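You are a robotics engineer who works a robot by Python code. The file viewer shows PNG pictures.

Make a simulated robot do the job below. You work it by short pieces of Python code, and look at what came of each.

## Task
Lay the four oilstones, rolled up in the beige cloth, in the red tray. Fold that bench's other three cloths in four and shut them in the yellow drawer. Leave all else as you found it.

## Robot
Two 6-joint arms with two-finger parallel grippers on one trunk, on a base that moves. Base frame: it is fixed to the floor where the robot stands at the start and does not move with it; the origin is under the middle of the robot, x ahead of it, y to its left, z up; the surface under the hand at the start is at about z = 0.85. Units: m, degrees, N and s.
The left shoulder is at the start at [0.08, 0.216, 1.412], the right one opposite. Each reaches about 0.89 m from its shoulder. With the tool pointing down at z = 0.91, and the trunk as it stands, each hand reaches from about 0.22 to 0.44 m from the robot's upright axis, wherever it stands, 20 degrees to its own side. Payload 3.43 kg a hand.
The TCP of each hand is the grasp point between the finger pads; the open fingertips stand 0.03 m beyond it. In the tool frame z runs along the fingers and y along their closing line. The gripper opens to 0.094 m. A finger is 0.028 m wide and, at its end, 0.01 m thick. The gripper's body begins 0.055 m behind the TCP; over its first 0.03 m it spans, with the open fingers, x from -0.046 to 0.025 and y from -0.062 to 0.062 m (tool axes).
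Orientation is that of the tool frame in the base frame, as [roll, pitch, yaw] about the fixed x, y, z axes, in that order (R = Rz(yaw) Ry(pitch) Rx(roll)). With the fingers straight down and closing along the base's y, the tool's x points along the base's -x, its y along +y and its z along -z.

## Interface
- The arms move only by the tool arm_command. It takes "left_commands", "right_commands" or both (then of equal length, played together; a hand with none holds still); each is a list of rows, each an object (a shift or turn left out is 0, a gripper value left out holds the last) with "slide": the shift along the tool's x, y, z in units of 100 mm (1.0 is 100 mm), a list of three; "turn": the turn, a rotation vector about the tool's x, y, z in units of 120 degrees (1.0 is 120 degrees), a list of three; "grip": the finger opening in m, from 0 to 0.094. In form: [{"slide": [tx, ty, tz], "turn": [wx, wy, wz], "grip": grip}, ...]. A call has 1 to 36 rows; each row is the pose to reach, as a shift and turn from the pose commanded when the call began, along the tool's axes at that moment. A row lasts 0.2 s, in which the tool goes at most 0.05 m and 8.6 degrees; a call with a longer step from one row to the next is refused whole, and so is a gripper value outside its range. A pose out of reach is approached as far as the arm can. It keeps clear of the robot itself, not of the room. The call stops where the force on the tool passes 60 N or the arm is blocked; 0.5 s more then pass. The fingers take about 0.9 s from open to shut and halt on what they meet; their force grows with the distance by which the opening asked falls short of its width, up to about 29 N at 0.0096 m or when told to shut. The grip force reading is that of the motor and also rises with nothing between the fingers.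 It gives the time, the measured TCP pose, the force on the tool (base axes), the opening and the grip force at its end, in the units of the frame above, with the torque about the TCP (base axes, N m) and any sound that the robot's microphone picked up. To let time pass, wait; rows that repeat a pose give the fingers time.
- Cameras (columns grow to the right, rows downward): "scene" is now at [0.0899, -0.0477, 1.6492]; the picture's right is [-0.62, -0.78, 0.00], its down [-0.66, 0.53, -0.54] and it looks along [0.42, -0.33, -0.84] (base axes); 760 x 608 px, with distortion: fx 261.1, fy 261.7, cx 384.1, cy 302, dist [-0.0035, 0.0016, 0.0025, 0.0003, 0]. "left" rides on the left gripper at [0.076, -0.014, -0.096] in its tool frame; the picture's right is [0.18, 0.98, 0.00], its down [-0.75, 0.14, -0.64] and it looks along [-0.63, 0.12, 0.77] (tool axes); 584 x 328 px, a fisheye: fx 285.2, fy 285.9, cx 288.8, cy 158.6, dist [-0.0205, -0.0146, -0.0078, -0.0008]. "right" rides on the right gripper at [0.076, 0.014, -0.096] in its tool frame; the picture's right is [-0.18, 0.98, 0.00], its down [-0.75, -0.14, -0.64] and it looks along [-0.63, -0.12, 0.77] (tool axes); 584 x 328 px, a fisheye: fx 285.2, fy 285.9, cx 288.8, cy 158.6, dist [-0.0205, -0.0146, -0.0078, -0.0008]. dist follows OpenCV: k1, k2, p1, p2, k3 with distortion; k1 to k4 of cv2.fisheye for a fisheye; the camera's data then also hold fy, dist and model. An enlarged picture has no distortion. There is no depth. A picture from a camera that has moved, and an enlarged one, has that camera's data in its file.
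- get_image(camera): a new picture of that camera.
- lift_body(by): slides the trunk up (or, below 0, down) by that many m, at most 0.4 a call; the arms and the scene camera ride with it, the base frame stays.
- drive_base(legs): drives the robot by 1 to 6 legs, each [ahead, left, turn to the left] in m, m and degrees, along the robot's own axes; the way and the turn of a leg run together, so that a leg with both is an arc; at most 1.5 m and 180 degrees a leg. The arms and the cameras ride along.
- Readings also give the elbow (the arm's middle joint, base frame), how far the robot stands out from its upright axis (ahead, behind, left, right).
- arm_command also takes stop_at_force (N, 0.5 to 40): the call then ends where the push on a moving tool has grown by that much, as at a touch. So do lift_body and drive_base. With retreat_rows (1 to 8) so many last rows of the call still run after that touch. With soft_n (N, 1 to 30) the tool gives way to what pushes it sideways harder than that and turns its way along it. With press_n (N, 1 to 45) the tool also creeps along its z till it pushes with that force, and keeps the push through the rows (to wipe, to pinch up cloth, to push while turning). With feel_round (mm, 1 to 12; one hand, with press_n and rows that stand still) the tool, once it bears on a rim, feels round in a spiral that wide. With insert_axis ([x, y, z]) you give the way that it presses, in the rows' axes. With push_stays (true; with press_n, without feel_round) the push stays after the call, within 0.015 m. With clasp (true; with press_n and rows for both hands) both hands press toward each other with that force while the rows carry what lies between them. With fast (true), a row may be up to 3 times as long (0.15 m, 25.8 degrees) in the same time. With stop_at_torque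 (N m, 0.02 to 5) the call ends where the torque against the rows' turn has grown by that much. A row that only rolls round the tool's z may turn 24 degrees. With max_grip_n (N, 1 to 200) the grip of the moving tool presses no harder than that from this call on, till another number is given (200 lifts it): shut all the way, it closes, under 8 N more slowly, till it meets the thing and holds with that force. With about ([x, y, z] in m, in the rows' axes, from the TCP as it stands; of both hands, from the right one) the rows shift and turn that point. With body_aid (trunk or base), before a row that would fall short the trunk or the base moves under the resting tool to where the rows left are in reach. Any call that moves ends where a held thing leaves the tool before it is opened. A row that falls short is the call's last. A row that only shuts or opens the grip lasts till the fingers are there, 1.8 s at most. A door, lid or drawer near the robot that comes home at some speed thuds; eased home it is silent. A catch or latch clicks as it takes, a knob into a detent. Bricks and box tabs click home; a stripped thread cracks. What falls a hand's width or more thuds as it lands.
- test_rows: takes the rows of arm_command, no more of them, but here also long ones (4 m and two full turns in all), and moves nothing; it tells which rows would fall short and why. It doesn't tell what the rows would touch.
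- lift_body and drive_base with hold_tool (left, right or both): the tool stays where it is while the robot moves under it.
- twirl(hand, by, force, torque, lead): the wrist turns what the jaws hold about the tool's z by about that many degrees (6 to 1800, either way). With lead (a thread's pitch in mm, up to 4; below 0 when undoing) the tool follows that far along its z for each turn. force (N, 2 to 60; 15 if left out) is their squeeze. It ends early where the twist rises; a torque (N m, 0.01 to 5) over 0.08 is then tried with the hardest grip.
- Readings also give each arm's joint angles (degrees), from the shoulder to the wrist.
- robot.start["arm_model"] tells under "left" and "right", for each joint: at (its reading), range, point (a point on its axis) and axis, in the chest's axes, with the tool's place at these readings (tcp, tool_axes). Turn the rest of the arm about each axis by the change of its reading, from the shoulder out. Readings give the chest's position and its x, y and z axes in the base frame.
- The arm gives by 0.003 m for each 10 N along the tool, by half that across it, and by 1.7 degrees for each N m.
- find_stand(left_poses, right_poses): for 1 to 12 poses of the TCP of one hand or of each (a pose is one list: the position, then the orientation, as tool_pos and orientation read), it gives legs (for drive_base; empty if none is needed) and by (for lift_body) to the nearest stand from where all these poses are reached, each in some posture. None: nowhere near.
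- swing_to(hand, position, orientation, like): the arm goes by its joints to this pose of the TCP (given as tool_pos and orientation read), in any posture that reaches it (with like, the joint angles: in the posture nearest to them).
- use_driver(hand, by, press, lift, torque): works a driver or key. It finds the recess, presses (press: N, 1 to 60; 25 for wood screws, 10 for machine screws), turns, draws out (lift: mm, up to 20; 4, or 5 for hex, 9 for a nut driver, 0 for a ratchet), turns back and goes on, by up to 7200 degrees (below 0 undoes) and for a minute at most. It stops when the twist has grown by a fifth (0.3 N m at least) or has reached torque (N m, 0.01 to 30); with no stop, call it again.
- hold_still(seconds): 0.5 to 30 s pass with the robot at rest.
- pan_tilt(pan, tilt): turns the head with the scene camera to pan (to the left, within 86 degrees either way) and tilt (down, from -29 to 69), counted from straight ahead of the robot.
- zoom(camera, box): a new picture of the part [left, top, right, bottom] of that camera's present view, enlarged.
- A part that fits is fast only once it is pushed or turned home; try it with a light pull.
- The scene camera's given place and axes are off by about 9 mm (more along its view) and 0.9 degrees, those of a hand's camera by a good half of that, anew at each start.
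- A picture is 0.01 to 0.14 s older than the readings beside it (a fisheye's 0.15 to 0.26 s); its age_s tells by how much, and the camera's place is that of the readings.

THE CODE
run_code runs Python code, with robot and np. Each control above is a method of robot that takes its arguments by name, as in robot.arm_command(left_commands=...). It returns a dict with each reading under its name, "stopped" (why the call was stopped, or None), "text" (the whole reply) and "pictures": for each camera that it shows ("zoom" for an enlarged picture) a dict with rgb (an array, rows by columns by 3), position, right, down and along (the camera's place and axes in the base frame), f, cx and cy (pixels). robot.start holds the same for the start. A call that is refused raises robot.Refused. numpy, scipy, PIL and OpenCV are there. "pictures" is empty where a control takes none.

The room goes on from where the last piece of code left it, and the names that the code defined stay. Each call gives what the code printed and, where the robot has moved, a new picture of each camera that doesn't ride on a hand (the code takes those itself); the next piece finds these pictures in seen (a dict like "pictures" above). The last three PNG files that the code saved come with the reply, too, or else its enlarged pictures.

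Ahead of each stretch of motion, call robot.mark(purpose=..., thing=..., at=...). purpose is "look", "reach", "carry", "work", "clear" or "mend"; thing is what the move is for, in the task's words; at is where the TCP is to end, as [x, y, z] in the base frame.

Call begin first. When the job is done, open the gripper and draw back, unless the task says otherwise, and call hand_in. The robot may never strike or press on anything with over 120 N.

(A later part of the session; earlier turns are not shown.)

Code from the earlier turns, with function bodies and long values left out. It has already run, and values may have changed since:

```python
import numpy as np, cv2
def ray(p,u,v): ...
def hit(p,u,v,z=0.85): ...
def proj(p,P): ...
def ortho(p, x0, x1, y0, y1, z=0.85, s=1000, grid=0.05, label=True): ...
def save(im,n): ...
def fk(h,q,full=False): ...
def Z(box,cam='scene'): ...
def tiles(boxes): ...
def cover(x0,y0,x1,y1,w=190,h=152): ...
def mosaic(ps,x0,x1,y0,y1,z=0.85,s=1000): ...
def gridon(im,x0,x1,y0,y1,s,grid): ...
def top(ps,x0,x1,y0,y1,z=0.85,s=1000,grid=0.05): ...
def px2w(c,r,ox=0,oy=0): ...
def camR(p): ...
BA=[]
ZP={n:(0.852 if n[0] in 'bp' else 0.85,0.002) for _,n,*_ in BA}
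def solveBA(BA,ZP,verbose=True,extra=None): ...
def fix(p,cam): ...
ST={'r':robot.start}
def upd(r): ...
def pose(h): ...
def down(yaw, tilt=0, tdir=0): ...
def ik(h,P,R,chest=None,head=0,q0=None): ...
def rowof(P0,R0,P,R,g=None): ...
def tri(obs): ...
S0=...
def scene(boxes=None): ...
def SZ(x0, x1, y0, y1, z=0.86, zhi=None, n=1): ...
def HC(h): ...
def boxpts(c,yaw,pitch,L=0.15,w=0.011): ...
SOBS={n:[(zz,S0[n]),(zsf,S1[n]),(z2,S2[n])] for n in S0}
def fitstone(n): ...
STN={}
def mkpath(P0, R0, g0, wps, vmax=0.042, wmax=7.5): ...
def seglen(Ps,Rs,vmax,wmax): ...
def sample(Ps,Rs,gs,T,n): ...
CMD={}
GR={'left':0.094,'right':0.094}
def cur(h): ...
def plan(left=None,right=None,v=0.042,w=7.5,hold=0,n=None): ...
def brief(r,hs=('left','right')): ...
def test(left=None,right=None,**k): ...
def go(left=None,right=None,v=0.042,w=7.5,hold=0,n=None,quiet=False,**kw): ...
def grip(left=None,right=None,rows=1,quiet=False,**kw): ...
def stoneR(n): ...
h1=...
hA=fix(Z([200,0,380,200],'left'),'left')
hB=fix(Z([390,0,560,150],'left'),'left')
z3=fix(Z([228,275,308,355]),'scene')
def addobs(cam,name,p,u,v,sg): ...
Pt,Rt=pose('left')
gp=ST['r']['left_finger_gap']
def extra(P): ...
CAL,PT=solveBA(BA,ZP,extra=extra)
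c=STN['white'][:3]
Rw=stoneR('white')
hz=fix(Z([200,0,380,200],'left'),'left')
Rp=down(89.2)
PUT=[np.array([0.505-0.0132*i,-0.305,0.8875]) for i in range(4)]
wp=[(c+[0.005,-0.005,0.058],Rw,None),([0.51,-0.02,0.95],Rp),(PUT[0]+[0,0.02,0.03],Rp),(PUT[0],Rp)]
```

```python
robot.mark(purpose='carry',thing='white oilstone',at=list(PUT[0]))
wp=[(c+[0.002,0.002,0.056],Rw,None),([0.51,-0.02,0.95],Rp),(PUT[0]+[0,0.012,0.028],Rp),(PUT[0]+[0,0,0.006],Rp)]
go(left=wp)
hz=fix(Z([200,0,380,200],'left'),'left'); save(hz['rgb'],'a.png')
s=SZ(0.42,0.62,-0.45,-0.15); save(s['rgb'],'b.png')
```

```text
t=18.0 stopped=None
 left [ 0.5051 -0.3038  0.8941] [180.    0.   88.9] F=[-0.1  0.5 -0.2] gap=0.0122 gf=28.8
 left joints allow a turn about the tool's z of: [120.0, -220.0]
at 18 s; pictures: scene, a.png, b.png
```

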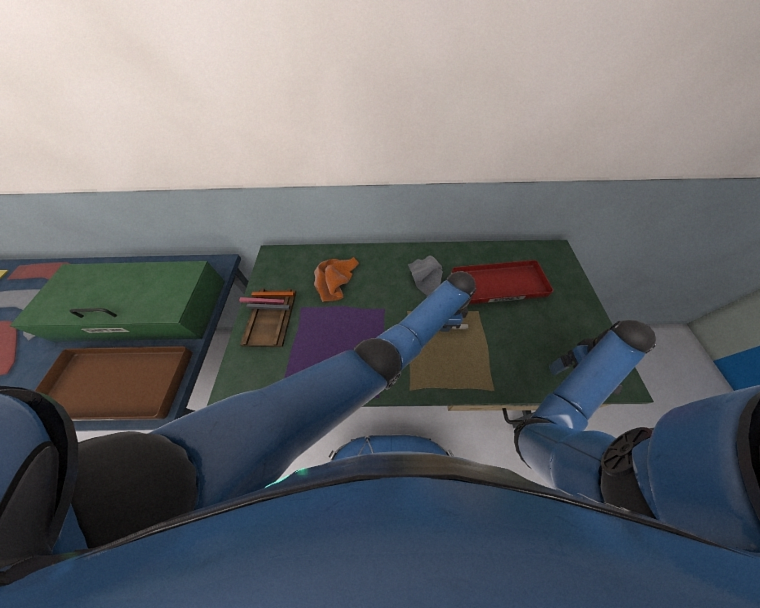

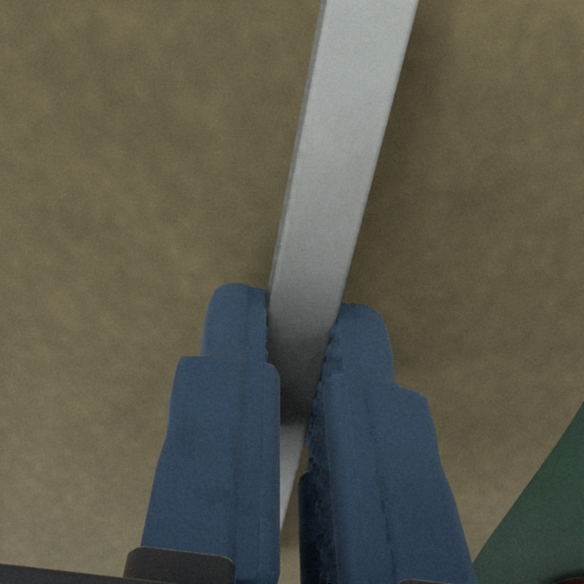

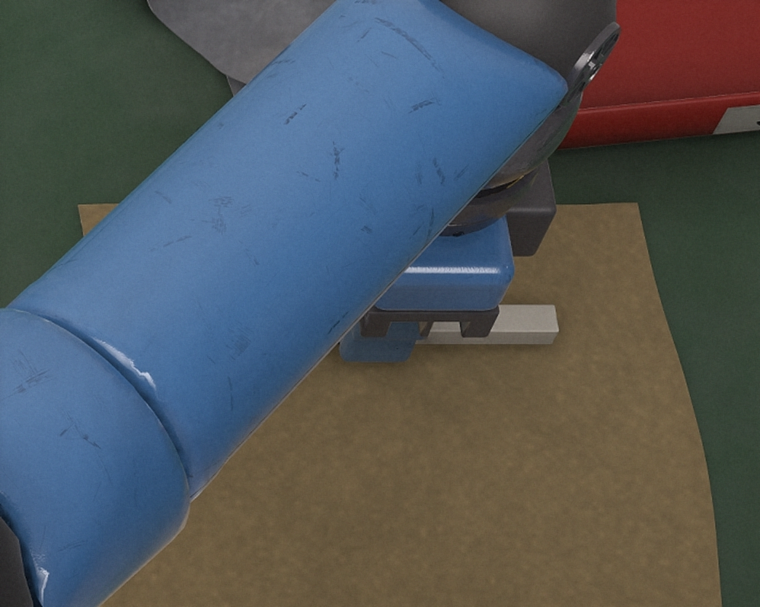

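```python
r=go(left=[(PUT[0]+[0,0,-0.004],Rp)],v=0.003,stop_at_force=5)
zt=pose('left')[0].copy()
robot.mark(purpose='clear',thing='white oilstone',at=list(PUT[0]+[0,0,0.04]))
grip(left=0.024)
c=STN['grey'][:3].copy(); Rg=stoneR('grey')
robot.mark(purpose='reach',thing='grey oilstone',at=list(c+[0,0,0.023]))
wp=[(PUT[0]+[0,0.008,0.035],Rp),([0.54,-0.02,0.95],Rp),(c+[-0.002,-0.015,0.052],Rg,0.02),(c+[-0.001,0,0.038],Rg,0.02)]
go(left=wp,hold=1)
hz=fix(Z([200,0,420,200],'left'),'left'); save(hz['rgb'],'a.png')
s=SZ(0.28,0.62,-0.47,-0.14); save(top(s,0.28,0.62,-0.47,-0.14,z=0.863,s=2000,grid=0.02),'b.png')
```

```text
t=19.2 stopped=None
 left [ 0.5053 -0.3039  0.8841] [179.9   0.   88.9] F=[ 1.   3.4 -0.4] gap=0.0122 gf=29.1
 left joints allow a turn about the tool's z of: [120.0, -220.0]
t=19.9 stopped=None
 left [ 0.5051 -0.3037  0.8837] [179.9   0.   89.4] F=[ 0.9  2.2 -1.2] gap=0.0239 gf=0.2
 left joints allow a turn about the tool's z of: [120.0, -220.0]
t=24.0 stopped=None
 left [0.586  0.3027 0.9211] [179.9  -0.1  86.6] F=[-2.2  0.8 -0.7] gap=0.0209 gf=0.1
 left joints allow a turn about the tool's z of: [50.0, -280.0]
at 24 s; pictures: scene, a.png, b.png
```

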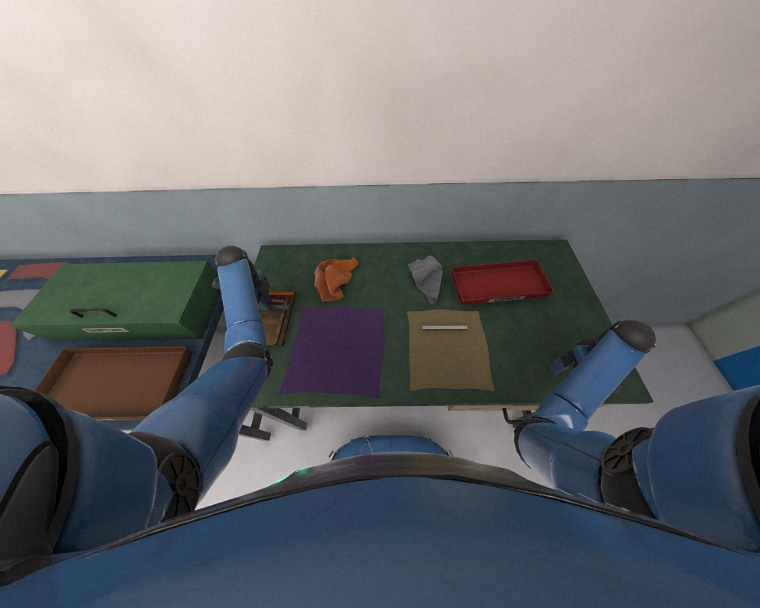

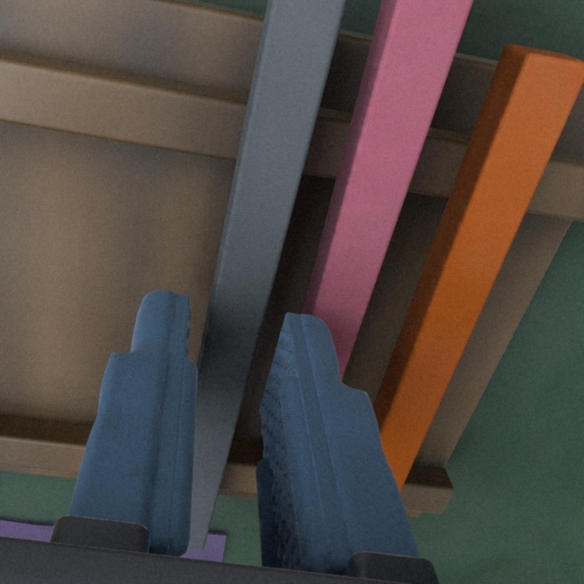

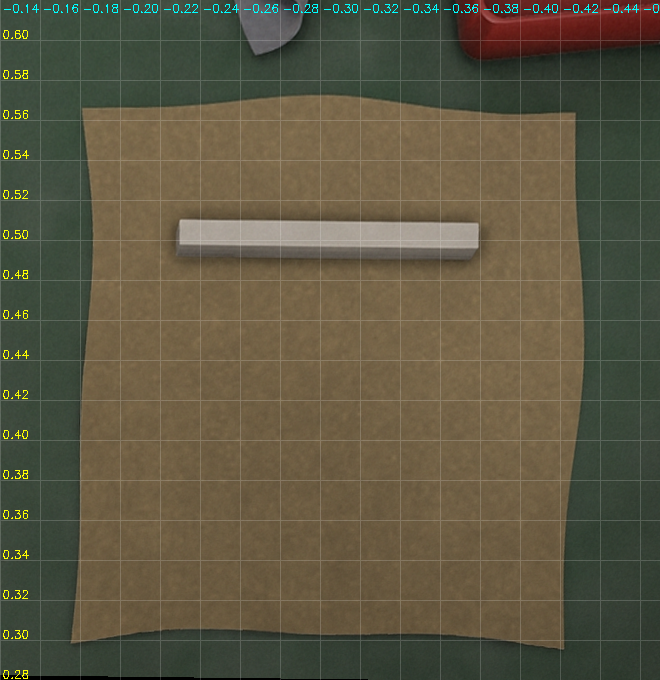

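```python
def place_next(cfrom,Rfrom,P,name,via=[0.53,-0.02,0.95]):
    robot.mark(purpose='carry',thing=name+' oilstone',at=list(P))
    go(left=[(cfrom+[-0.001,0,0.056],Rfrom),(via,Rp),(P+[0,0.012,0.026],Rp),(P,Rp)],hold=1)
go(left=[(c+[-0.0015,-0.001,0.024],Rg)],v=0.012)
grip(left=0.0)
print('depth',0.8837-(pose('left')[0][2]-0.03))
PUT[1]=np.array([0.4915,-0.305,0.8945])
if 0.009<ST['r']['left_finger_gap']<0.015:
    place_next(c,Rg,PUT[1],'grey')
hz=fix(Z([200,0,420,200],'left'),'left'); save(hz['rgb'],'a.png')
s=SZ(0.42,0.58,-0.45,-0.25); save(s['rgb'],'b.png')
```

```text
t=24.9 stopped=None
 left [0.5848 0.3015 0.9126] [179.5  -0.4  86.6] F=[-3.1  0.9 10.7] gap=0.0209 gf=0.0
 left joints allow a turn about the tool's z of: [50.0, -280.0]
t=25.6 stopped=None
 left [0.5858 0.3014 0.9126] [179.7  -0.2  86.6] F=[-2.6  0.8 11.1] gap=0.0122 gf=29.2
 left joints allow a turn about the tool's z of: [50.0, -280.0]
depth 0.001100000000000101
t=30.1 stopped=None
 left [ 0.4883 -0.3048  0.8936] [-179.9    0.3   89.1] F=[-1.3 -0.1  4.3] gap=0.0122 gf=29.1
 left joints allow a turn about the tool's z of: [120.0, -220.0]
at 30 s; pictures: scene, a.png, b.png
```

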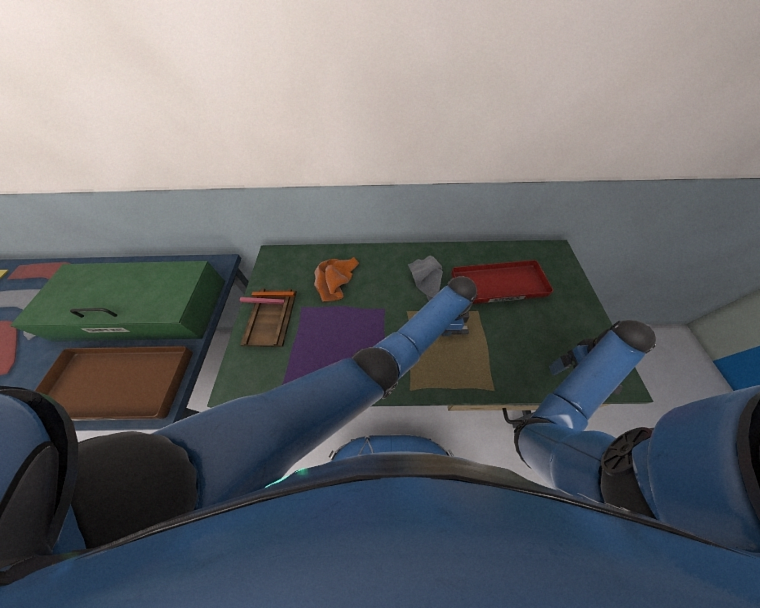

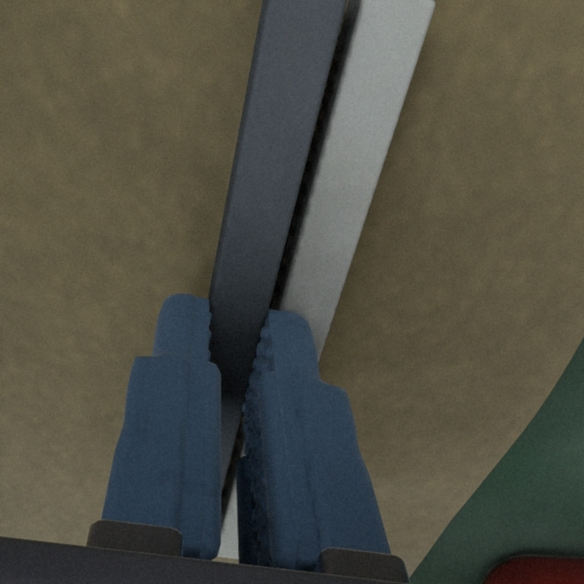

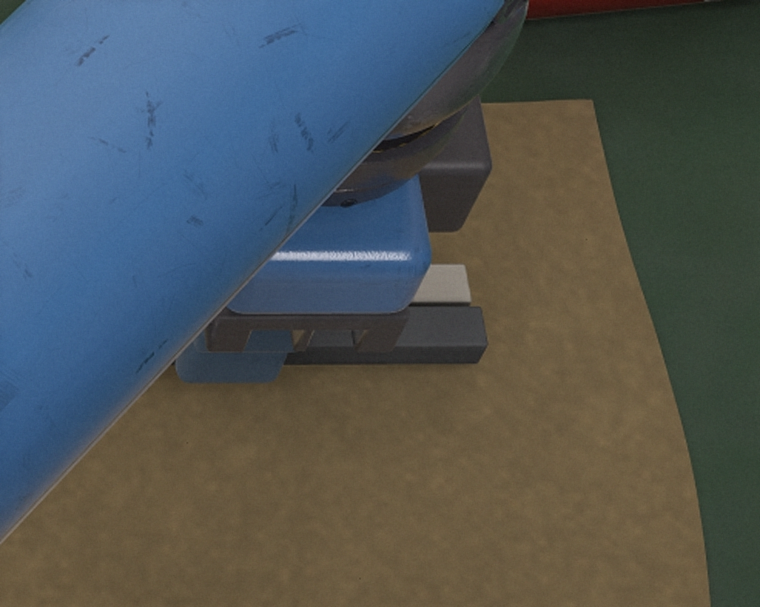

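```python
CMD['left']=(PUT[1],Rp)
go(left=[(PUT[1]+[-0.0005,0,0.002],Rp)],n=1,hold=1)
robot.mark(purpose='clear',thing='grey oilstone',at=list(PUT[1]+[0,0,0.03]))
grip(left=0.022)
s=SZ(0.55,0.69,0.2,0.43,z=0.88); im=s['rgb'].copy()
for n in ['orange','pink']:
    for u,v in proj(s,boxpts(STN[n][:3],*STN[n][3:])): cv2.circle(im,(int(round(u)),int(round(v))),2,(0,255,0),-1)
save(im,'b.png')
hz=fix(Z([200,0,420,200],'left'),'left'); save(hz['rgb'],'a.png')
```

```text
t=30.9 stopped=None
 left [ 0.488  -0.3046  0.8938] [-179.8    0.3   89.1] F=[-0.5 -0.1  1.6] gap=0.0122 gf=29.4
 left joints allow a turn about the tool's z of: [120.0, -210.0]
t=31.6 stopped=None
 left [ 0.488  -0.3049  0.8938] [-179.8    0.2   89.1] F=[-0.6 -0.1  2.5] gap=0.0220 gf=0.0
 left joints allow a turn about the tool's z of: [120.0, -210.0]
at 32 s; pictures: scene, b.png, a.png
```

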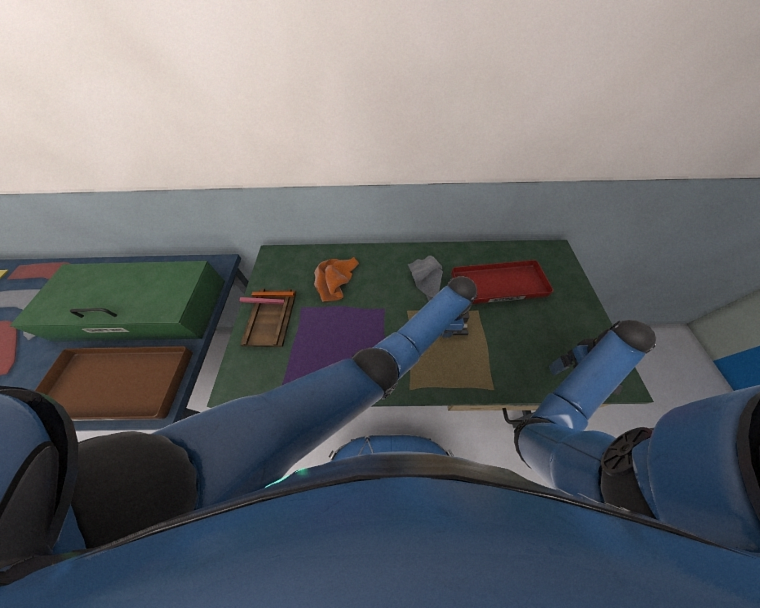

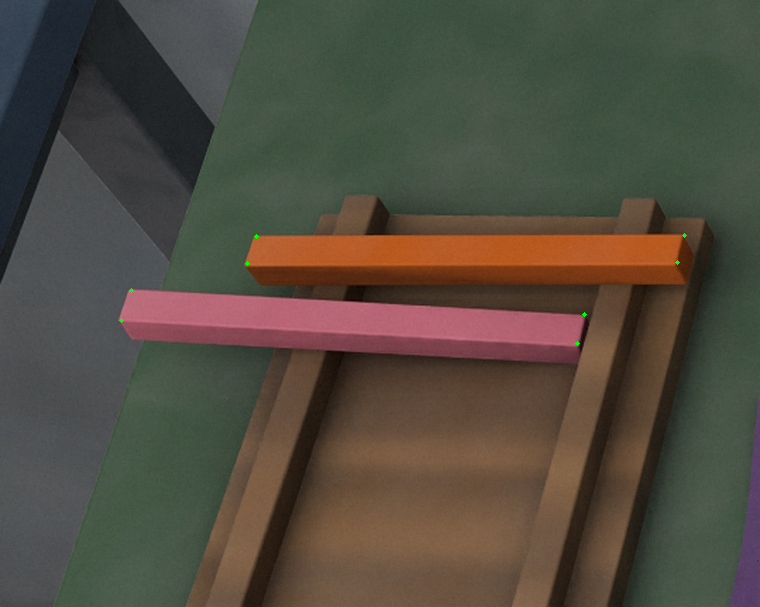

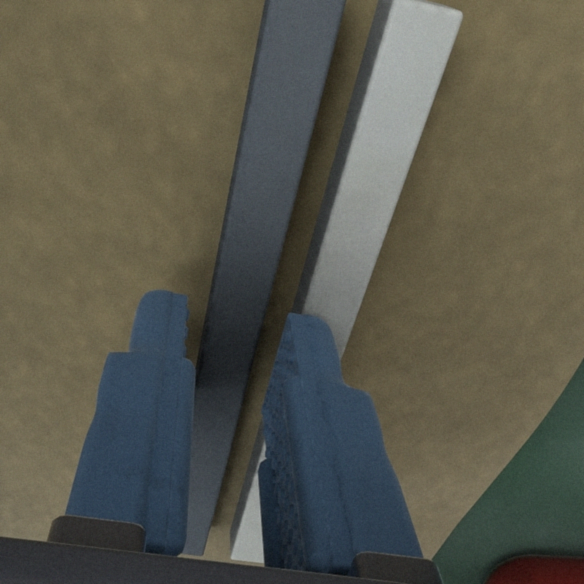

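```python
for n in STN: STN[n][2]+=0.002
c=STN['orange'][:3].copy(); Ro=stoneR('orange')
robot.mark(purpose='reach',thing='orange oilstone',at=list(c+[0,0,0.024]))
wp=[(PUT[1]+[0,0.008,0.028],Rp),([0.56,-0.02,0.95],Rp),(c+[0,-0.015,0.05],Ro,0.019),(c+[0.0015,0,0.037],Ro,0.019)]
go(left=wp,hold=2)
def line(im,p,A,B,col=(0,255,0)):
    uv=proj(p,np.linspace(A,B,12)); cv2.polylines(im,[np.round(uv*8).astype(np.int32)],False,col,1,cv2.LINE_AA,3)
def drawstone(im,p,x):
    P=boxpts(x[:3],*x[3:])
    for i in range(4): line(im,p,P[i],P[(i+1)%4])
def drawfoot(im,p,P,R,gap,col=(255,255,0)):
    for sg in (1,-1):
        Q=P+R.apply([[.014,sg*gap/2,.03],[.014,sg*(gap/2+.01),.03],[-.014,sg*(gap/2+.01),.03],[-.014,sg*gap/2,.03]])
        for i in range(4): line(im,p,Q[i],Q[(i+1)%4],col)
hz=fix(Z([220,0,380,160],'left'),'left'); im=hz['rgb'].copy()
drawstone(im,hz,STN['orange']); drawstone(im,hz,STN['pink']); drawfoot(im,hz,*pose('left'),ST['r']['left_finger_gap'])
save(im,'a.png')
s=SZ(0.42,0.60,-0.45,-0.16); save(top(s,0.42,0.60,-0.45,-0.16,z=0.864,s=3000,grid=0.02),'b.png')
```

```text
t=35.8 stopped=None
 left [0.6416 0.296  0.9219] [-180.    0.   89.] F=[-0.3  0.8 -1.5] gap=0.0190 gf=0.1
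 left joints allow a turn about the tool's z of: [60.0, -280.0]
at 36 s; pictures: scene, a.png, b.png
```

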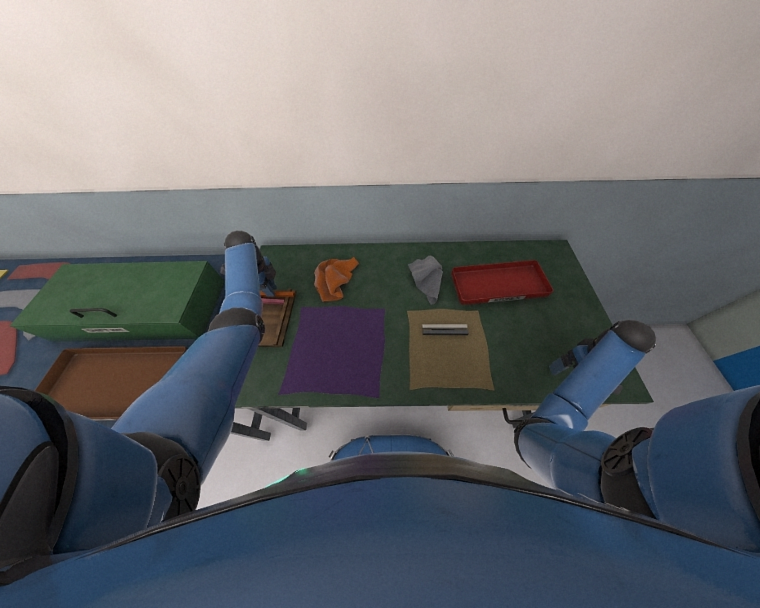

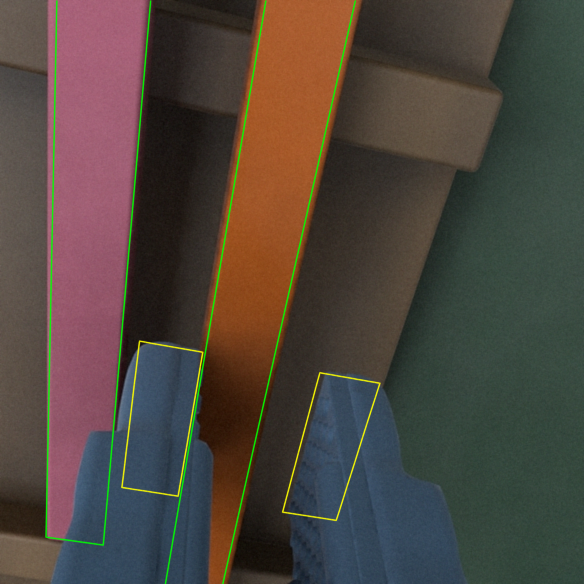

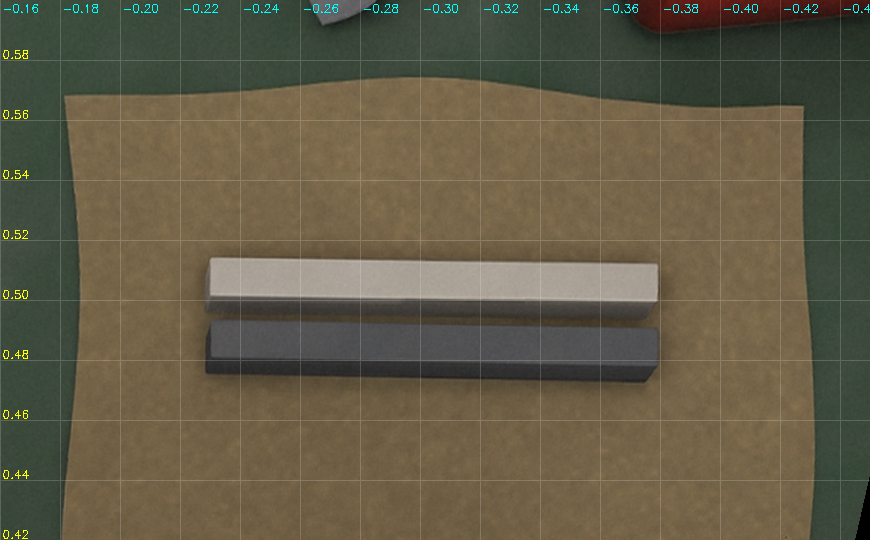

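```python
r=go(left=[(c+[0.0003,0,0.024],Ro)],v=0.01,hold=1)
dep=c[2]-(pose('left')[0][2]-0.03); print('depth',dep)
if dep>0.0035:
    grip(left=0.0)
    PUT[2]=np.array([0.4745,-0.305,0.897])
    if 0.009<ST['r']['left_finger_gap']<0.015:
        place_next(c,Ro,PUT[2],'orange',via=[0.55,-0.02,0.95])
hz=fix(Z([200,0,420,200],'left'),'left'); save(hz['rgb'],'a.png')
```

```text
t=36.7 stopped=None
 left [0.6395 0.2959 0.9085] [-180.     0.    89.1] F=[-3.9  0.9  0. ] gap=0.0190 gf=0.1
 left joints allow a turn about the tool's z of: [60.0, -280.0]
depth 0.007236140403074964
t=37.5 stopped=None
 left [0.6398 0.2959 0.9094] [-180.     0.    89.1] F=[-3.9  0.9  1.2] gap=0.0122 gf=29.0
 left joints allow a turn about the tool's z of: [60.0, -280.0]
t=42.1 stopped=None
 left [ 0.4743 -0.3046  0.8971] [-180.     0.    89.1] F=[-1.   1.9  0.1] gap=0.0122 gf=29.3
 left joints allow a turn about the tool's z of: [120.0, -210.0]
at 42 s; pictures: scene, a.png
```

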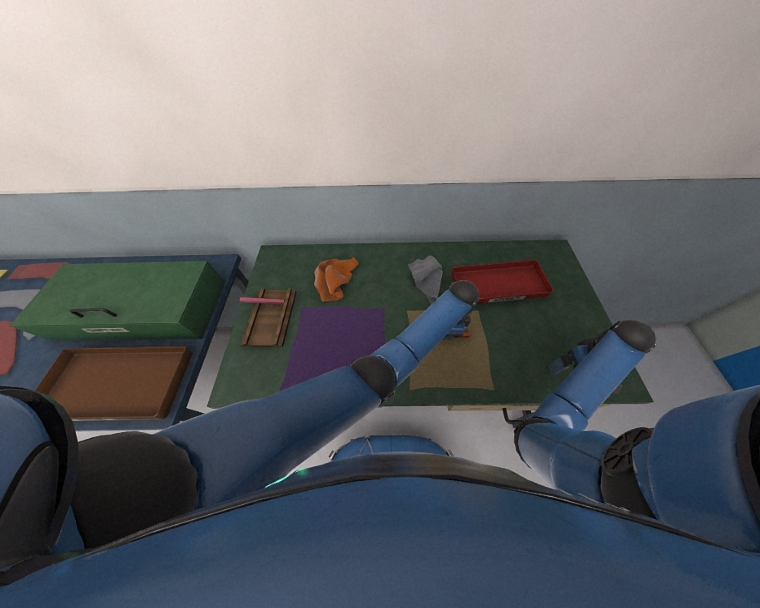

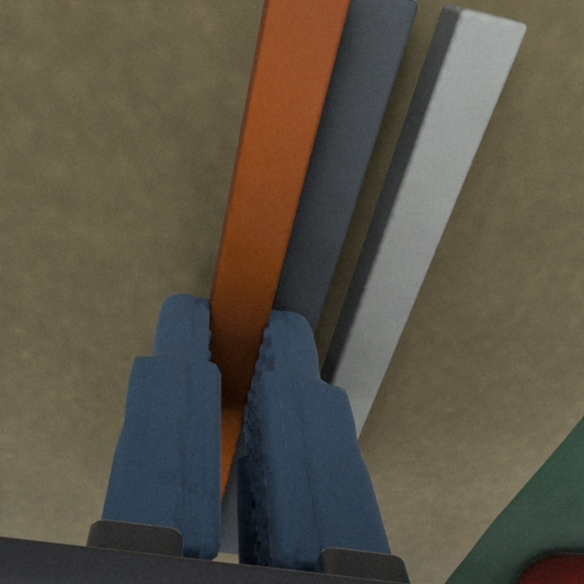

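```python
go(left=[(PUT[2]+[0,0,-0.0022],Rp)],n=1,quiet=True)
robot.mark(purpose='clear',thing='orange oilstone',at=list(PUT[2]+[0,0,0.03]))
grip(left=0.022)
c=STN['pink'][:3].copy(); Rk=stoneR('pink')
robot.mark(purpose='reach',thing='pink oilstone',at=list(c+Rk.apply([0,0,-0.0245])))
wp=[(PUT[2]+[0,0.008,0.026],Rp),([0.54,-0.02,0.95],Rp),(c+[0,-0.012,0.056],Rk,0.03),(c+Rk.apply([0,0,-0.0245]),Rk,0.03)]
go(left=wp,hold=1)
grip(left=0.0)
s=SZ(0.42,0.60,-0.45,-0.16); save(top(s,0.42,0.60,-0.45,-0.16,z=0.864,s=3000,grid=0.02),'b.png')
hz=fix(Z([200,0,420,200],'left'),'left'); save(hz['rgb'],'a.png')
```

```text
t=43.3 stopped=None
 left [ 0.4747 -0.3053  0.8952] [-180.    -0.1   89.1] F=[-0.6  2.2  0.9] gap=0.0220 gf=0.1
 left joints allow a turn about the tool's z of: [120.0, -210.0]
t=47.6 stopped=None
 left [0.6146 0.3265 0.9067] [-179.8   -6.7   89.3] F=[-0.8  1.2  0.2] gap=0.0281 gf=0.1
 left joints allow a turn about the tool's z of: [60.0, -280.0]
t=48.3 stopped=None
 left [0.6147 0.3264 0.9063] [-179.8   -6.7   89.3] F=[-0.6  1.2  0.3] gap=0.0122 gf=29.0
 left joints allow a turn about the tool's z of: [60.0, -280.0]
at 48 s; pictures: scene, b.png, a.png
```

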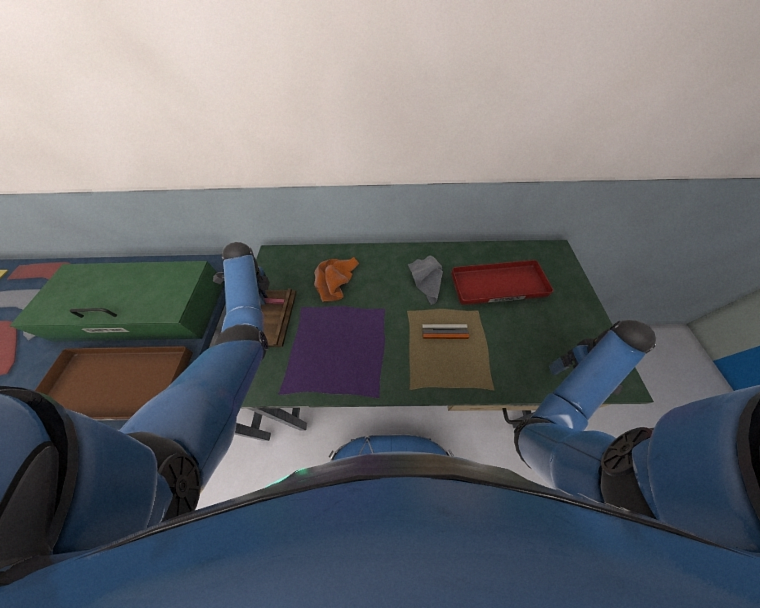

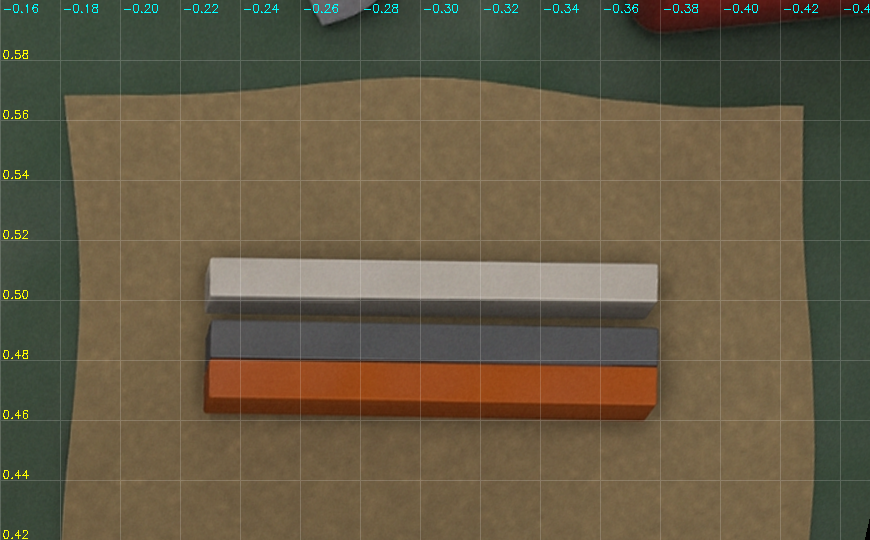

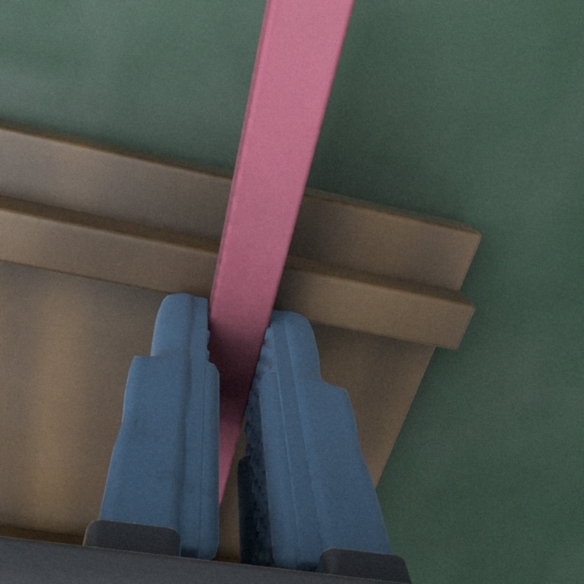

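```python
PUT[3]=np.array([0.4612,-0.305,0.8955])
robot.mark(purpose='carry',thing='pink oilstone',at=list(PUT[3]))
go(left=[(c+[-0.001,0.002,0.058],Rk),([0.53,-0.02,0.95],Rp),(PUT[3]+[0,0.012,0.026],Rp),(PUT[3],Rp)],hold=2)
hz=fix(Z([200,0,420,200],'left'),'left'); save(hz['rgb'],'a.png')
```

```text
t=53.0 stopped=None
 left [ 0.461  -0.3049  0.8961] [-180.    0.   89.] F=[-0.1  2.5 -0.2] gap=0.0122 gf=28.9
 left joints allow a turn about the tool's z of: [120.0, -210.0]
at 53 s; pictures: scene, a.png
```

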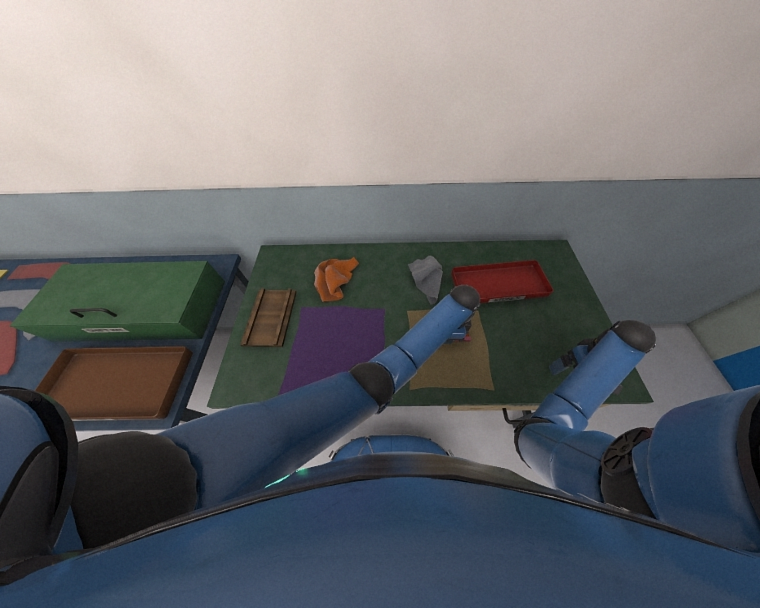

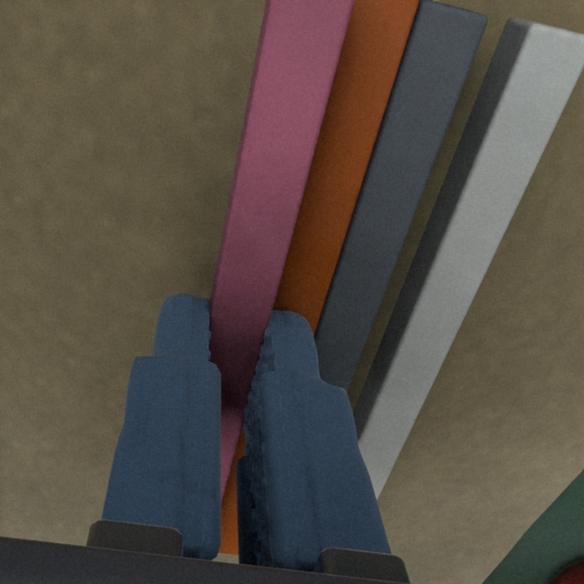

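```python
grip(left=0.024,quiet=True)
robot.mark(purpose='work',thing='oilstones',at=[0.482,-0.305,0.886])
go(left=[([0.484,-0.305,0.902],Rp,0.082)],n=4,hold=1,quiet=True)
go(left=[([0.482,-0.305,0.8865],Rp)],v=0.012)
r=robot.arm_command(left_commands=[{'grip':g} for g in (0.070,0.062,0.055,0.049,0.046,0.046,0.046)]); upd(r); GR['left']=0.046; brief(r,['left'])
hz=fix(Z([170,0,420,200],'left'),'left'); save(hz['rgb'],'a.png')
```

```text
t=55.9 stopped=None
 left [ 0.4819 -0.305   0.8869] [-179.9   -0.1   89. ] F=[-0.2  1.7  0.7] gap=0.0821 gf=0.0
 left joints allow a turn about the tool's z of: [120.0, -210.0]
t=63.3 stopped=None
 left [ 0.4822 -0.3045  0.8869] [-179.8   -0.1   89. ] F=[-1.8  2.5  0.3] gap=0.0509 gf=14.8
 left joints allow a turn about the tool's z of: [120.0, -210.0]
at 63 s; pictures: scene, a.png
```

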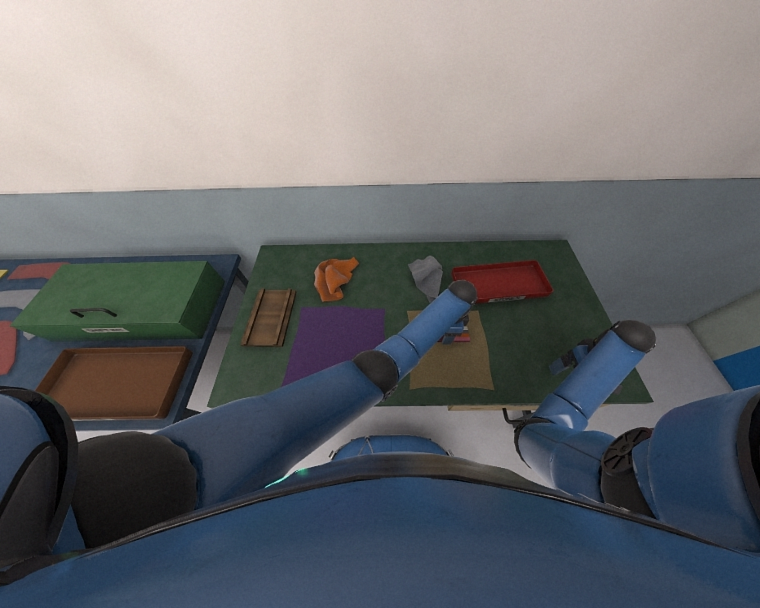

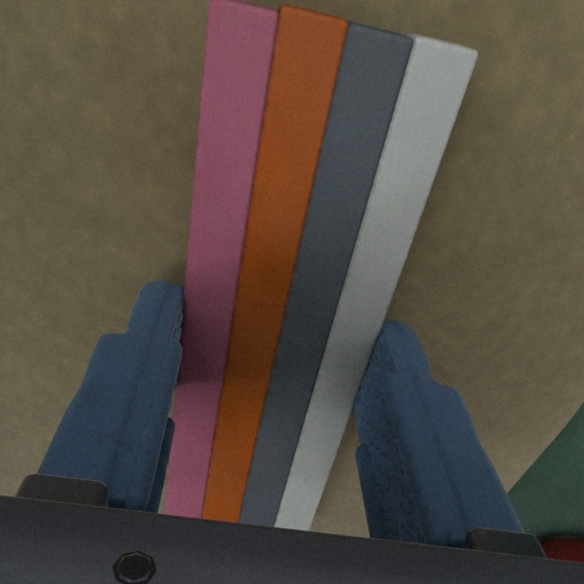

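```python
robot.mark(purpose='clear',thing='oilstones',at=[0.53,-0.215,0.925])
grip(left=0.064,quiet=True)
go(left=[([0.484,-0.303,0.912],Rp),([0.535,-0.215,0.925],Rp,0.036)],quiet=True)
robot.mark(purpose='reach',thing='beige cloth',at=[0.55,-0.21,0.882])
r=upd(robot.drive_base(legs=[[0,-0.18,0]],hold_tool='both')); CMD.clear(); print(r['text'])
s=SZ(0.28,0.66,-0.50,-0.12); save(top(s,0.28,0.66,-0.50,-0.12,z=0.852,s=2000,grid=0.02),'b.png')
```

```text
clock: 69.8
left_tool_pos: [0.5356, -0.2177, 0.9247]
left_orientation: [180.0, 0.0, 89.0]
left_contact_force: [-1.2, 1.6, -0.1]
left_moment: [-0.27, -0.33, -0.06]
left_finger_gap: 0.0357
left_gripper_force: 0.0
left_joint angles: [-15.9, 19.8, 0.0, 85.3, 0.0, -105.0, -75.1]
left_elbow: [0.231, -0.131, 1.083]
right_tool_pos: [0.3513, -0.6558, 0.9071]
right_orientation: [-180.0, 0.0, -179.9]
right_contact_force: [1.0, 0.4, -0.9]
right_moment: [-0.07, 0.11, 0.06]
right_finger_gap: 0.0939
right_gripper_force: 0.1
right_joint angles: [26.8, -7.4, 0.0, 115.7, 0.0, -108.4, -26.8]
right_elbow: [0.072, -0.515, 1.048]
trunk travel left (down, up): [-0.743, 0.097]
robot x, y, heading: [-0.0014, -0.3048, -0.0]
stands out: [0.58, 0.34, 0.34, 0.41]
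chest position: [0.0003, -0.3039, 1.4115]
chest axes: [[1.0, 0.0014, -0.0001], [-0.0014, 1.0, 0.0001], [0.0001, -0.0001, 1.0]]
head pan, tilt: [-0.1, 57.9]
at 70 s; pictures: scene, b.png
```

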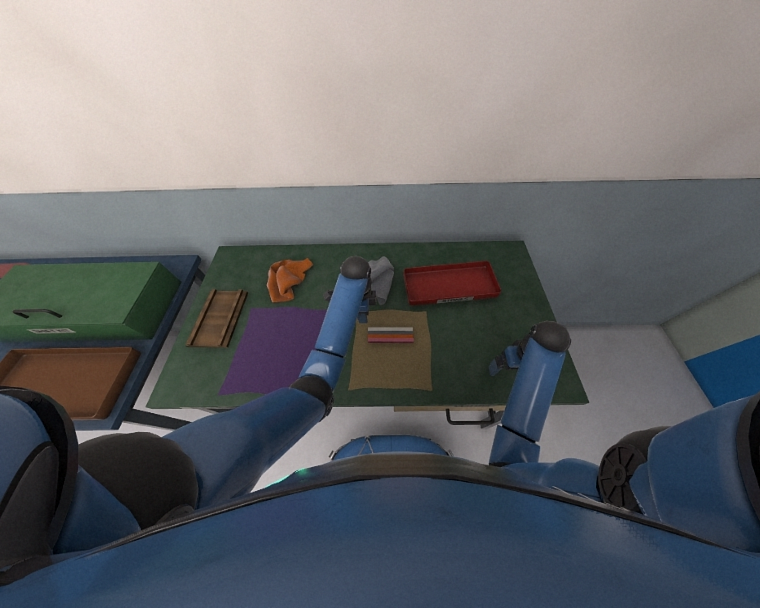

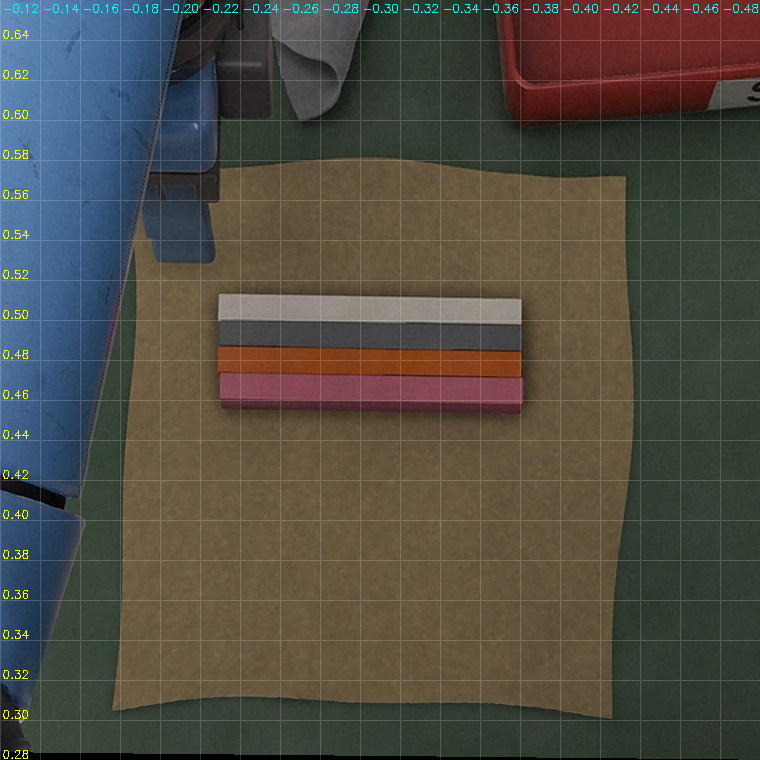

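```python
RL=down(89.2); RR=down(-90.8)
PL=np.array([0.554,-0.210,0.885]); PR=np.array([0.551,-0.400,0.885])
wl=[(PL+[-0.004,0,0.025],RL,0.032),(PL,RL,0.032)]
wr=[(PR+[-0.012,-0.012,0.03],RR,0.032),(PR,RR,0.032)]
t=test(left=wl,right=wr)
robot.mark(purpose='reach',thing='beige cloth',at=list(PL))
if 'short' not in t['text']: go(left=wl,right=wr,hold=2)
def hands(n='a.png',box=[170,0,420,220]):
    global hzl,hzr
    hzl=fix(Z(box,'left'),'left'); hzr=fix(Z(box,'right'),'right'); save(np.hstack([hzl['rgb'],hzr['rgb']]),n)
hands()
```

```text
14 rows: every row is in reach
t=73.5 stopped=None
 left [ 0.554  -0.2101  0.8846] [180.   0.  89.] F=[1.  2.7 2.2] gap=0.0327 gf=0.2
 right [ 0.5511 -0.3997  0.8848] [180.   -0.1 -90.9] F=[1.6 1.4 0.5] gap=0.0312 gf=0.0
 left joints allow a turn about the tool's z of: [90.0, -240.0]
 right joints allow a turn about the tool's z of: [240.0, -90.0]
at 73 s; pictures: scene, a.png
```

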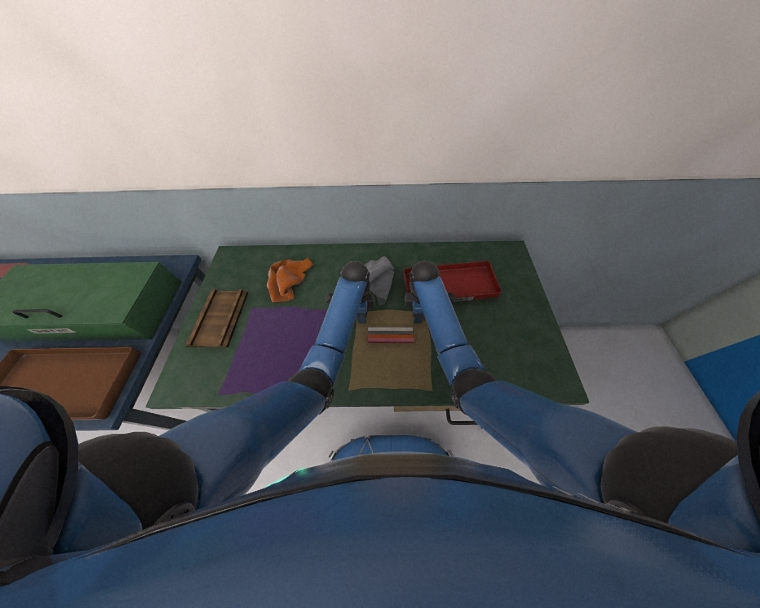

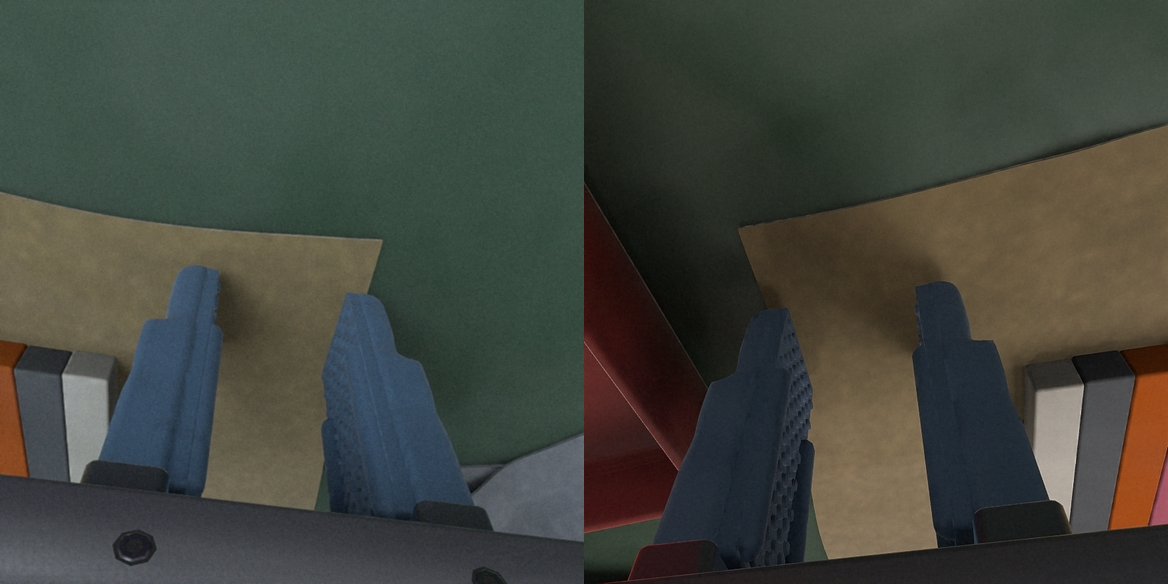

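```python
def pinch(shifts,force=7,pre=3,step=0.0045,post=3,g_end=0.0):
    # shifts: hand -> base-frame shift of the TCP while the jaws shut
    c={}; n=max(int(np.ceil(GR[h]/step)) for h in shifts)
    for h,sh in shifts.items():
        P0,R0=cur(h); g0=GR[h]; rows=[{'slide':[0,0,0]} for _ in range(pre)]
        for i in range(1,n+1+post):
            f=min(1,i/n); fs=np.clip((i-0.7)/n,0,1)
            rows.append(rowof(P0,R0,P0+np.array(sh)*fs,R0,g0+(g_end-g0)*f))
        c[h+'_commands']=rows
    r=upd(robot.arm_command(**c,press_n=force))
    for h in shifts: GR[h]=g_end; CMD.pop(h,None)
    brief(r,list(shifts)); return r
robot.mark(purpose='work',thing='beige cloth',at=[0.539,-0.21,0.881])
pinch({'left':[-0.014,0,0],'right':[-0.014,0,0]})
hands()
s=SZ(0.42,0.62,-0.47,-0.14); save(s['rgb'],'b.png')
```

```text
t=78.4 stopped=None
 left [ 0.5409 -0.2103  0.8813] [179.7   0.1  89.2] F=[-0.8  3.7  8.8] gap=0.0068 gf=17.9
 right [ 0.5382 -0.3996  0.8814] [-179.7    0.2  -90.9] F=[3.1 1.5 7.2] gap=0.0072 gf=13.5
 left joints allow a turn about the tool's z of: [90.0, -240.0]
 right joints allow a turn about the tool's z of: [240.0, -90.0]
at 78 s; pictures: scene, a.png, b.png
```

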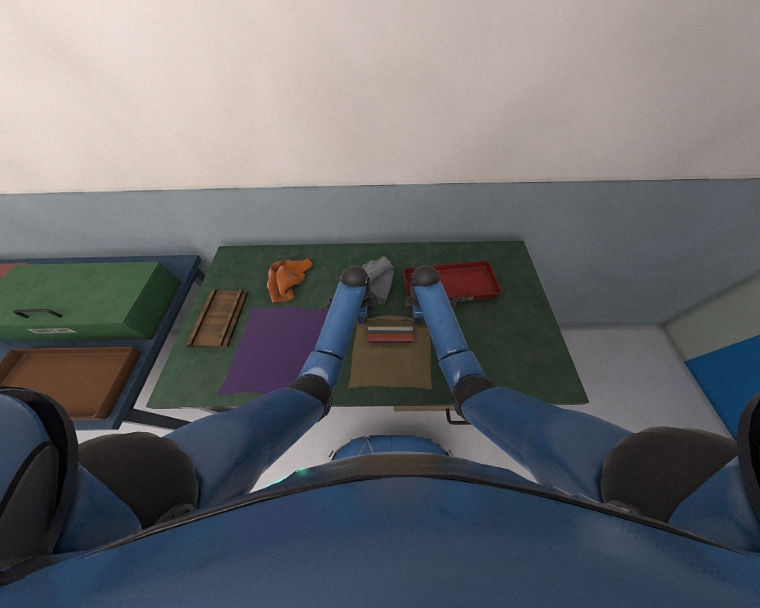

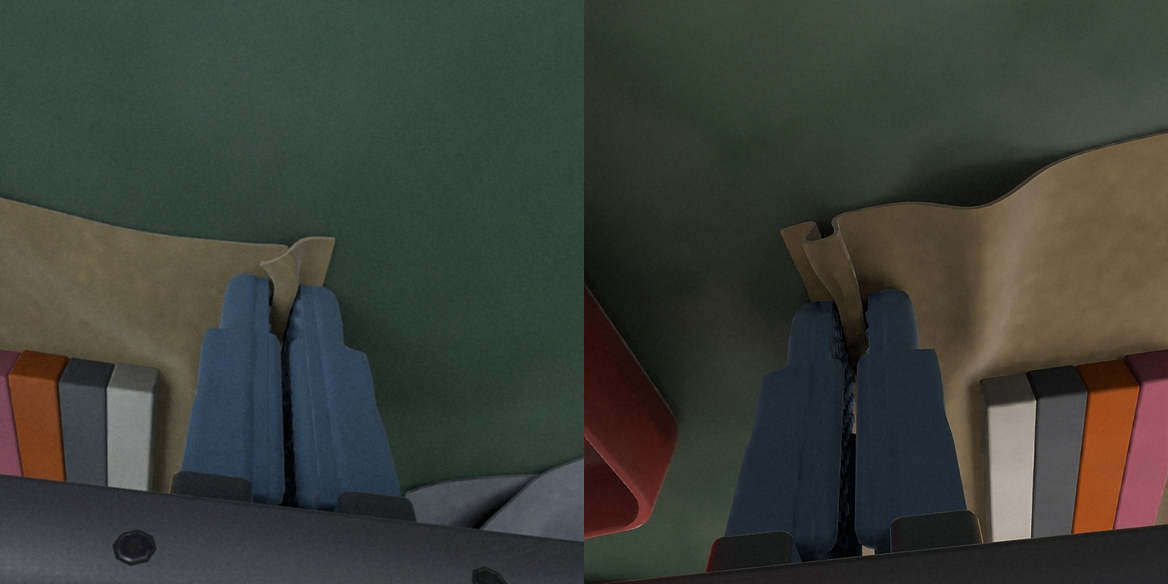

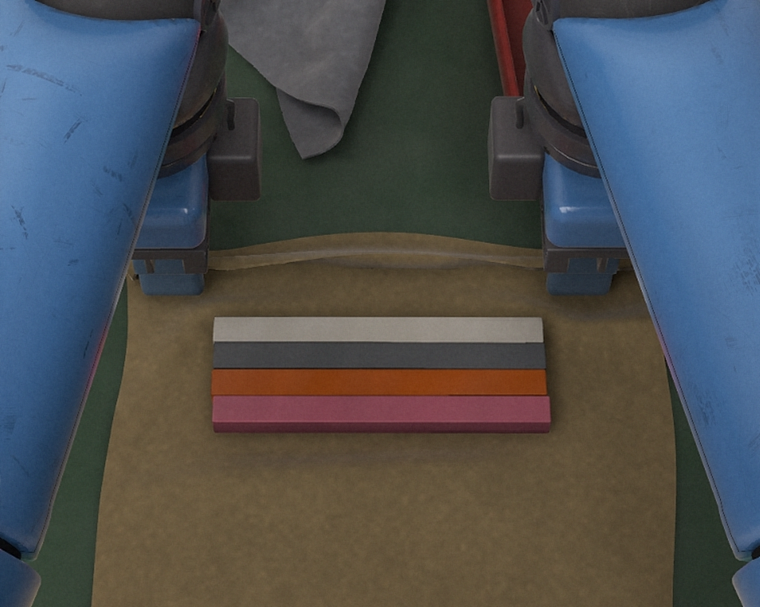

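```python
for u,v in [(214,317),(543,317),(213,421),(550,421)]: print(hit(s,u,v,0.864))
def T(tip,R,g=None): return (np.array(tip,float)-R.apply([0,0,0.03]),R,g)
def LR(x,z,lean,g=None,yl=-0.210,yr=-0.400,dx=-0.002):
    return T([x,yl,z],down(89.2,lean,0),g),T([x+dx,yr,z],down(-90.8,lean,0),g)
pts=[LR(0.533,0.868,8),LR(0.512,0.881,25),LR(0.490,0.874,45)]
wl=[p[0] for p in pts]; wr=[p[1] for p in pts]
t=test(left=wl,right=wr,v=0.012,w=5)
robot.mark(purpose='work',thing='beige cloth',at=list(wl[-1][0]))
if 'short' not in t['text']: go(left=wl,right=wr,v=0.012,w=5,hold=1)
hands()
s=SZ(0.38,0.62,-0.47,-0.14); save(s['rgb'],'b.png')
```

```text
[ 0.5076 -0.2307  0.864 ]
[ 0.5053 -0.3804  0.864 ]
[ 0.4563 -0.2317  0.864 ]
[ 0.4543 -0.3802  0.864 ]
11 rows: every row is in reach
t=80.9 stopped=None
 left [ 0.4678 -0.2102  0.8925] [135.4  -0.7  89.5] F=[-1.7  1.   0.1] gap=0.0061 gf=16.3
 right [ 0.465  -0.3998  0.8924] [-135.4    0.4  -90.3] F=[0.2 0.3 0.8] gap=0.0072 gf=12.2
 left joints allow a turn about the tool's z of: [110.0, -230.0]
 right joints allow a turn about the tool's z of: [230.0, -110.0]
at 81 s; pictures: scene, a.png, b.png
```

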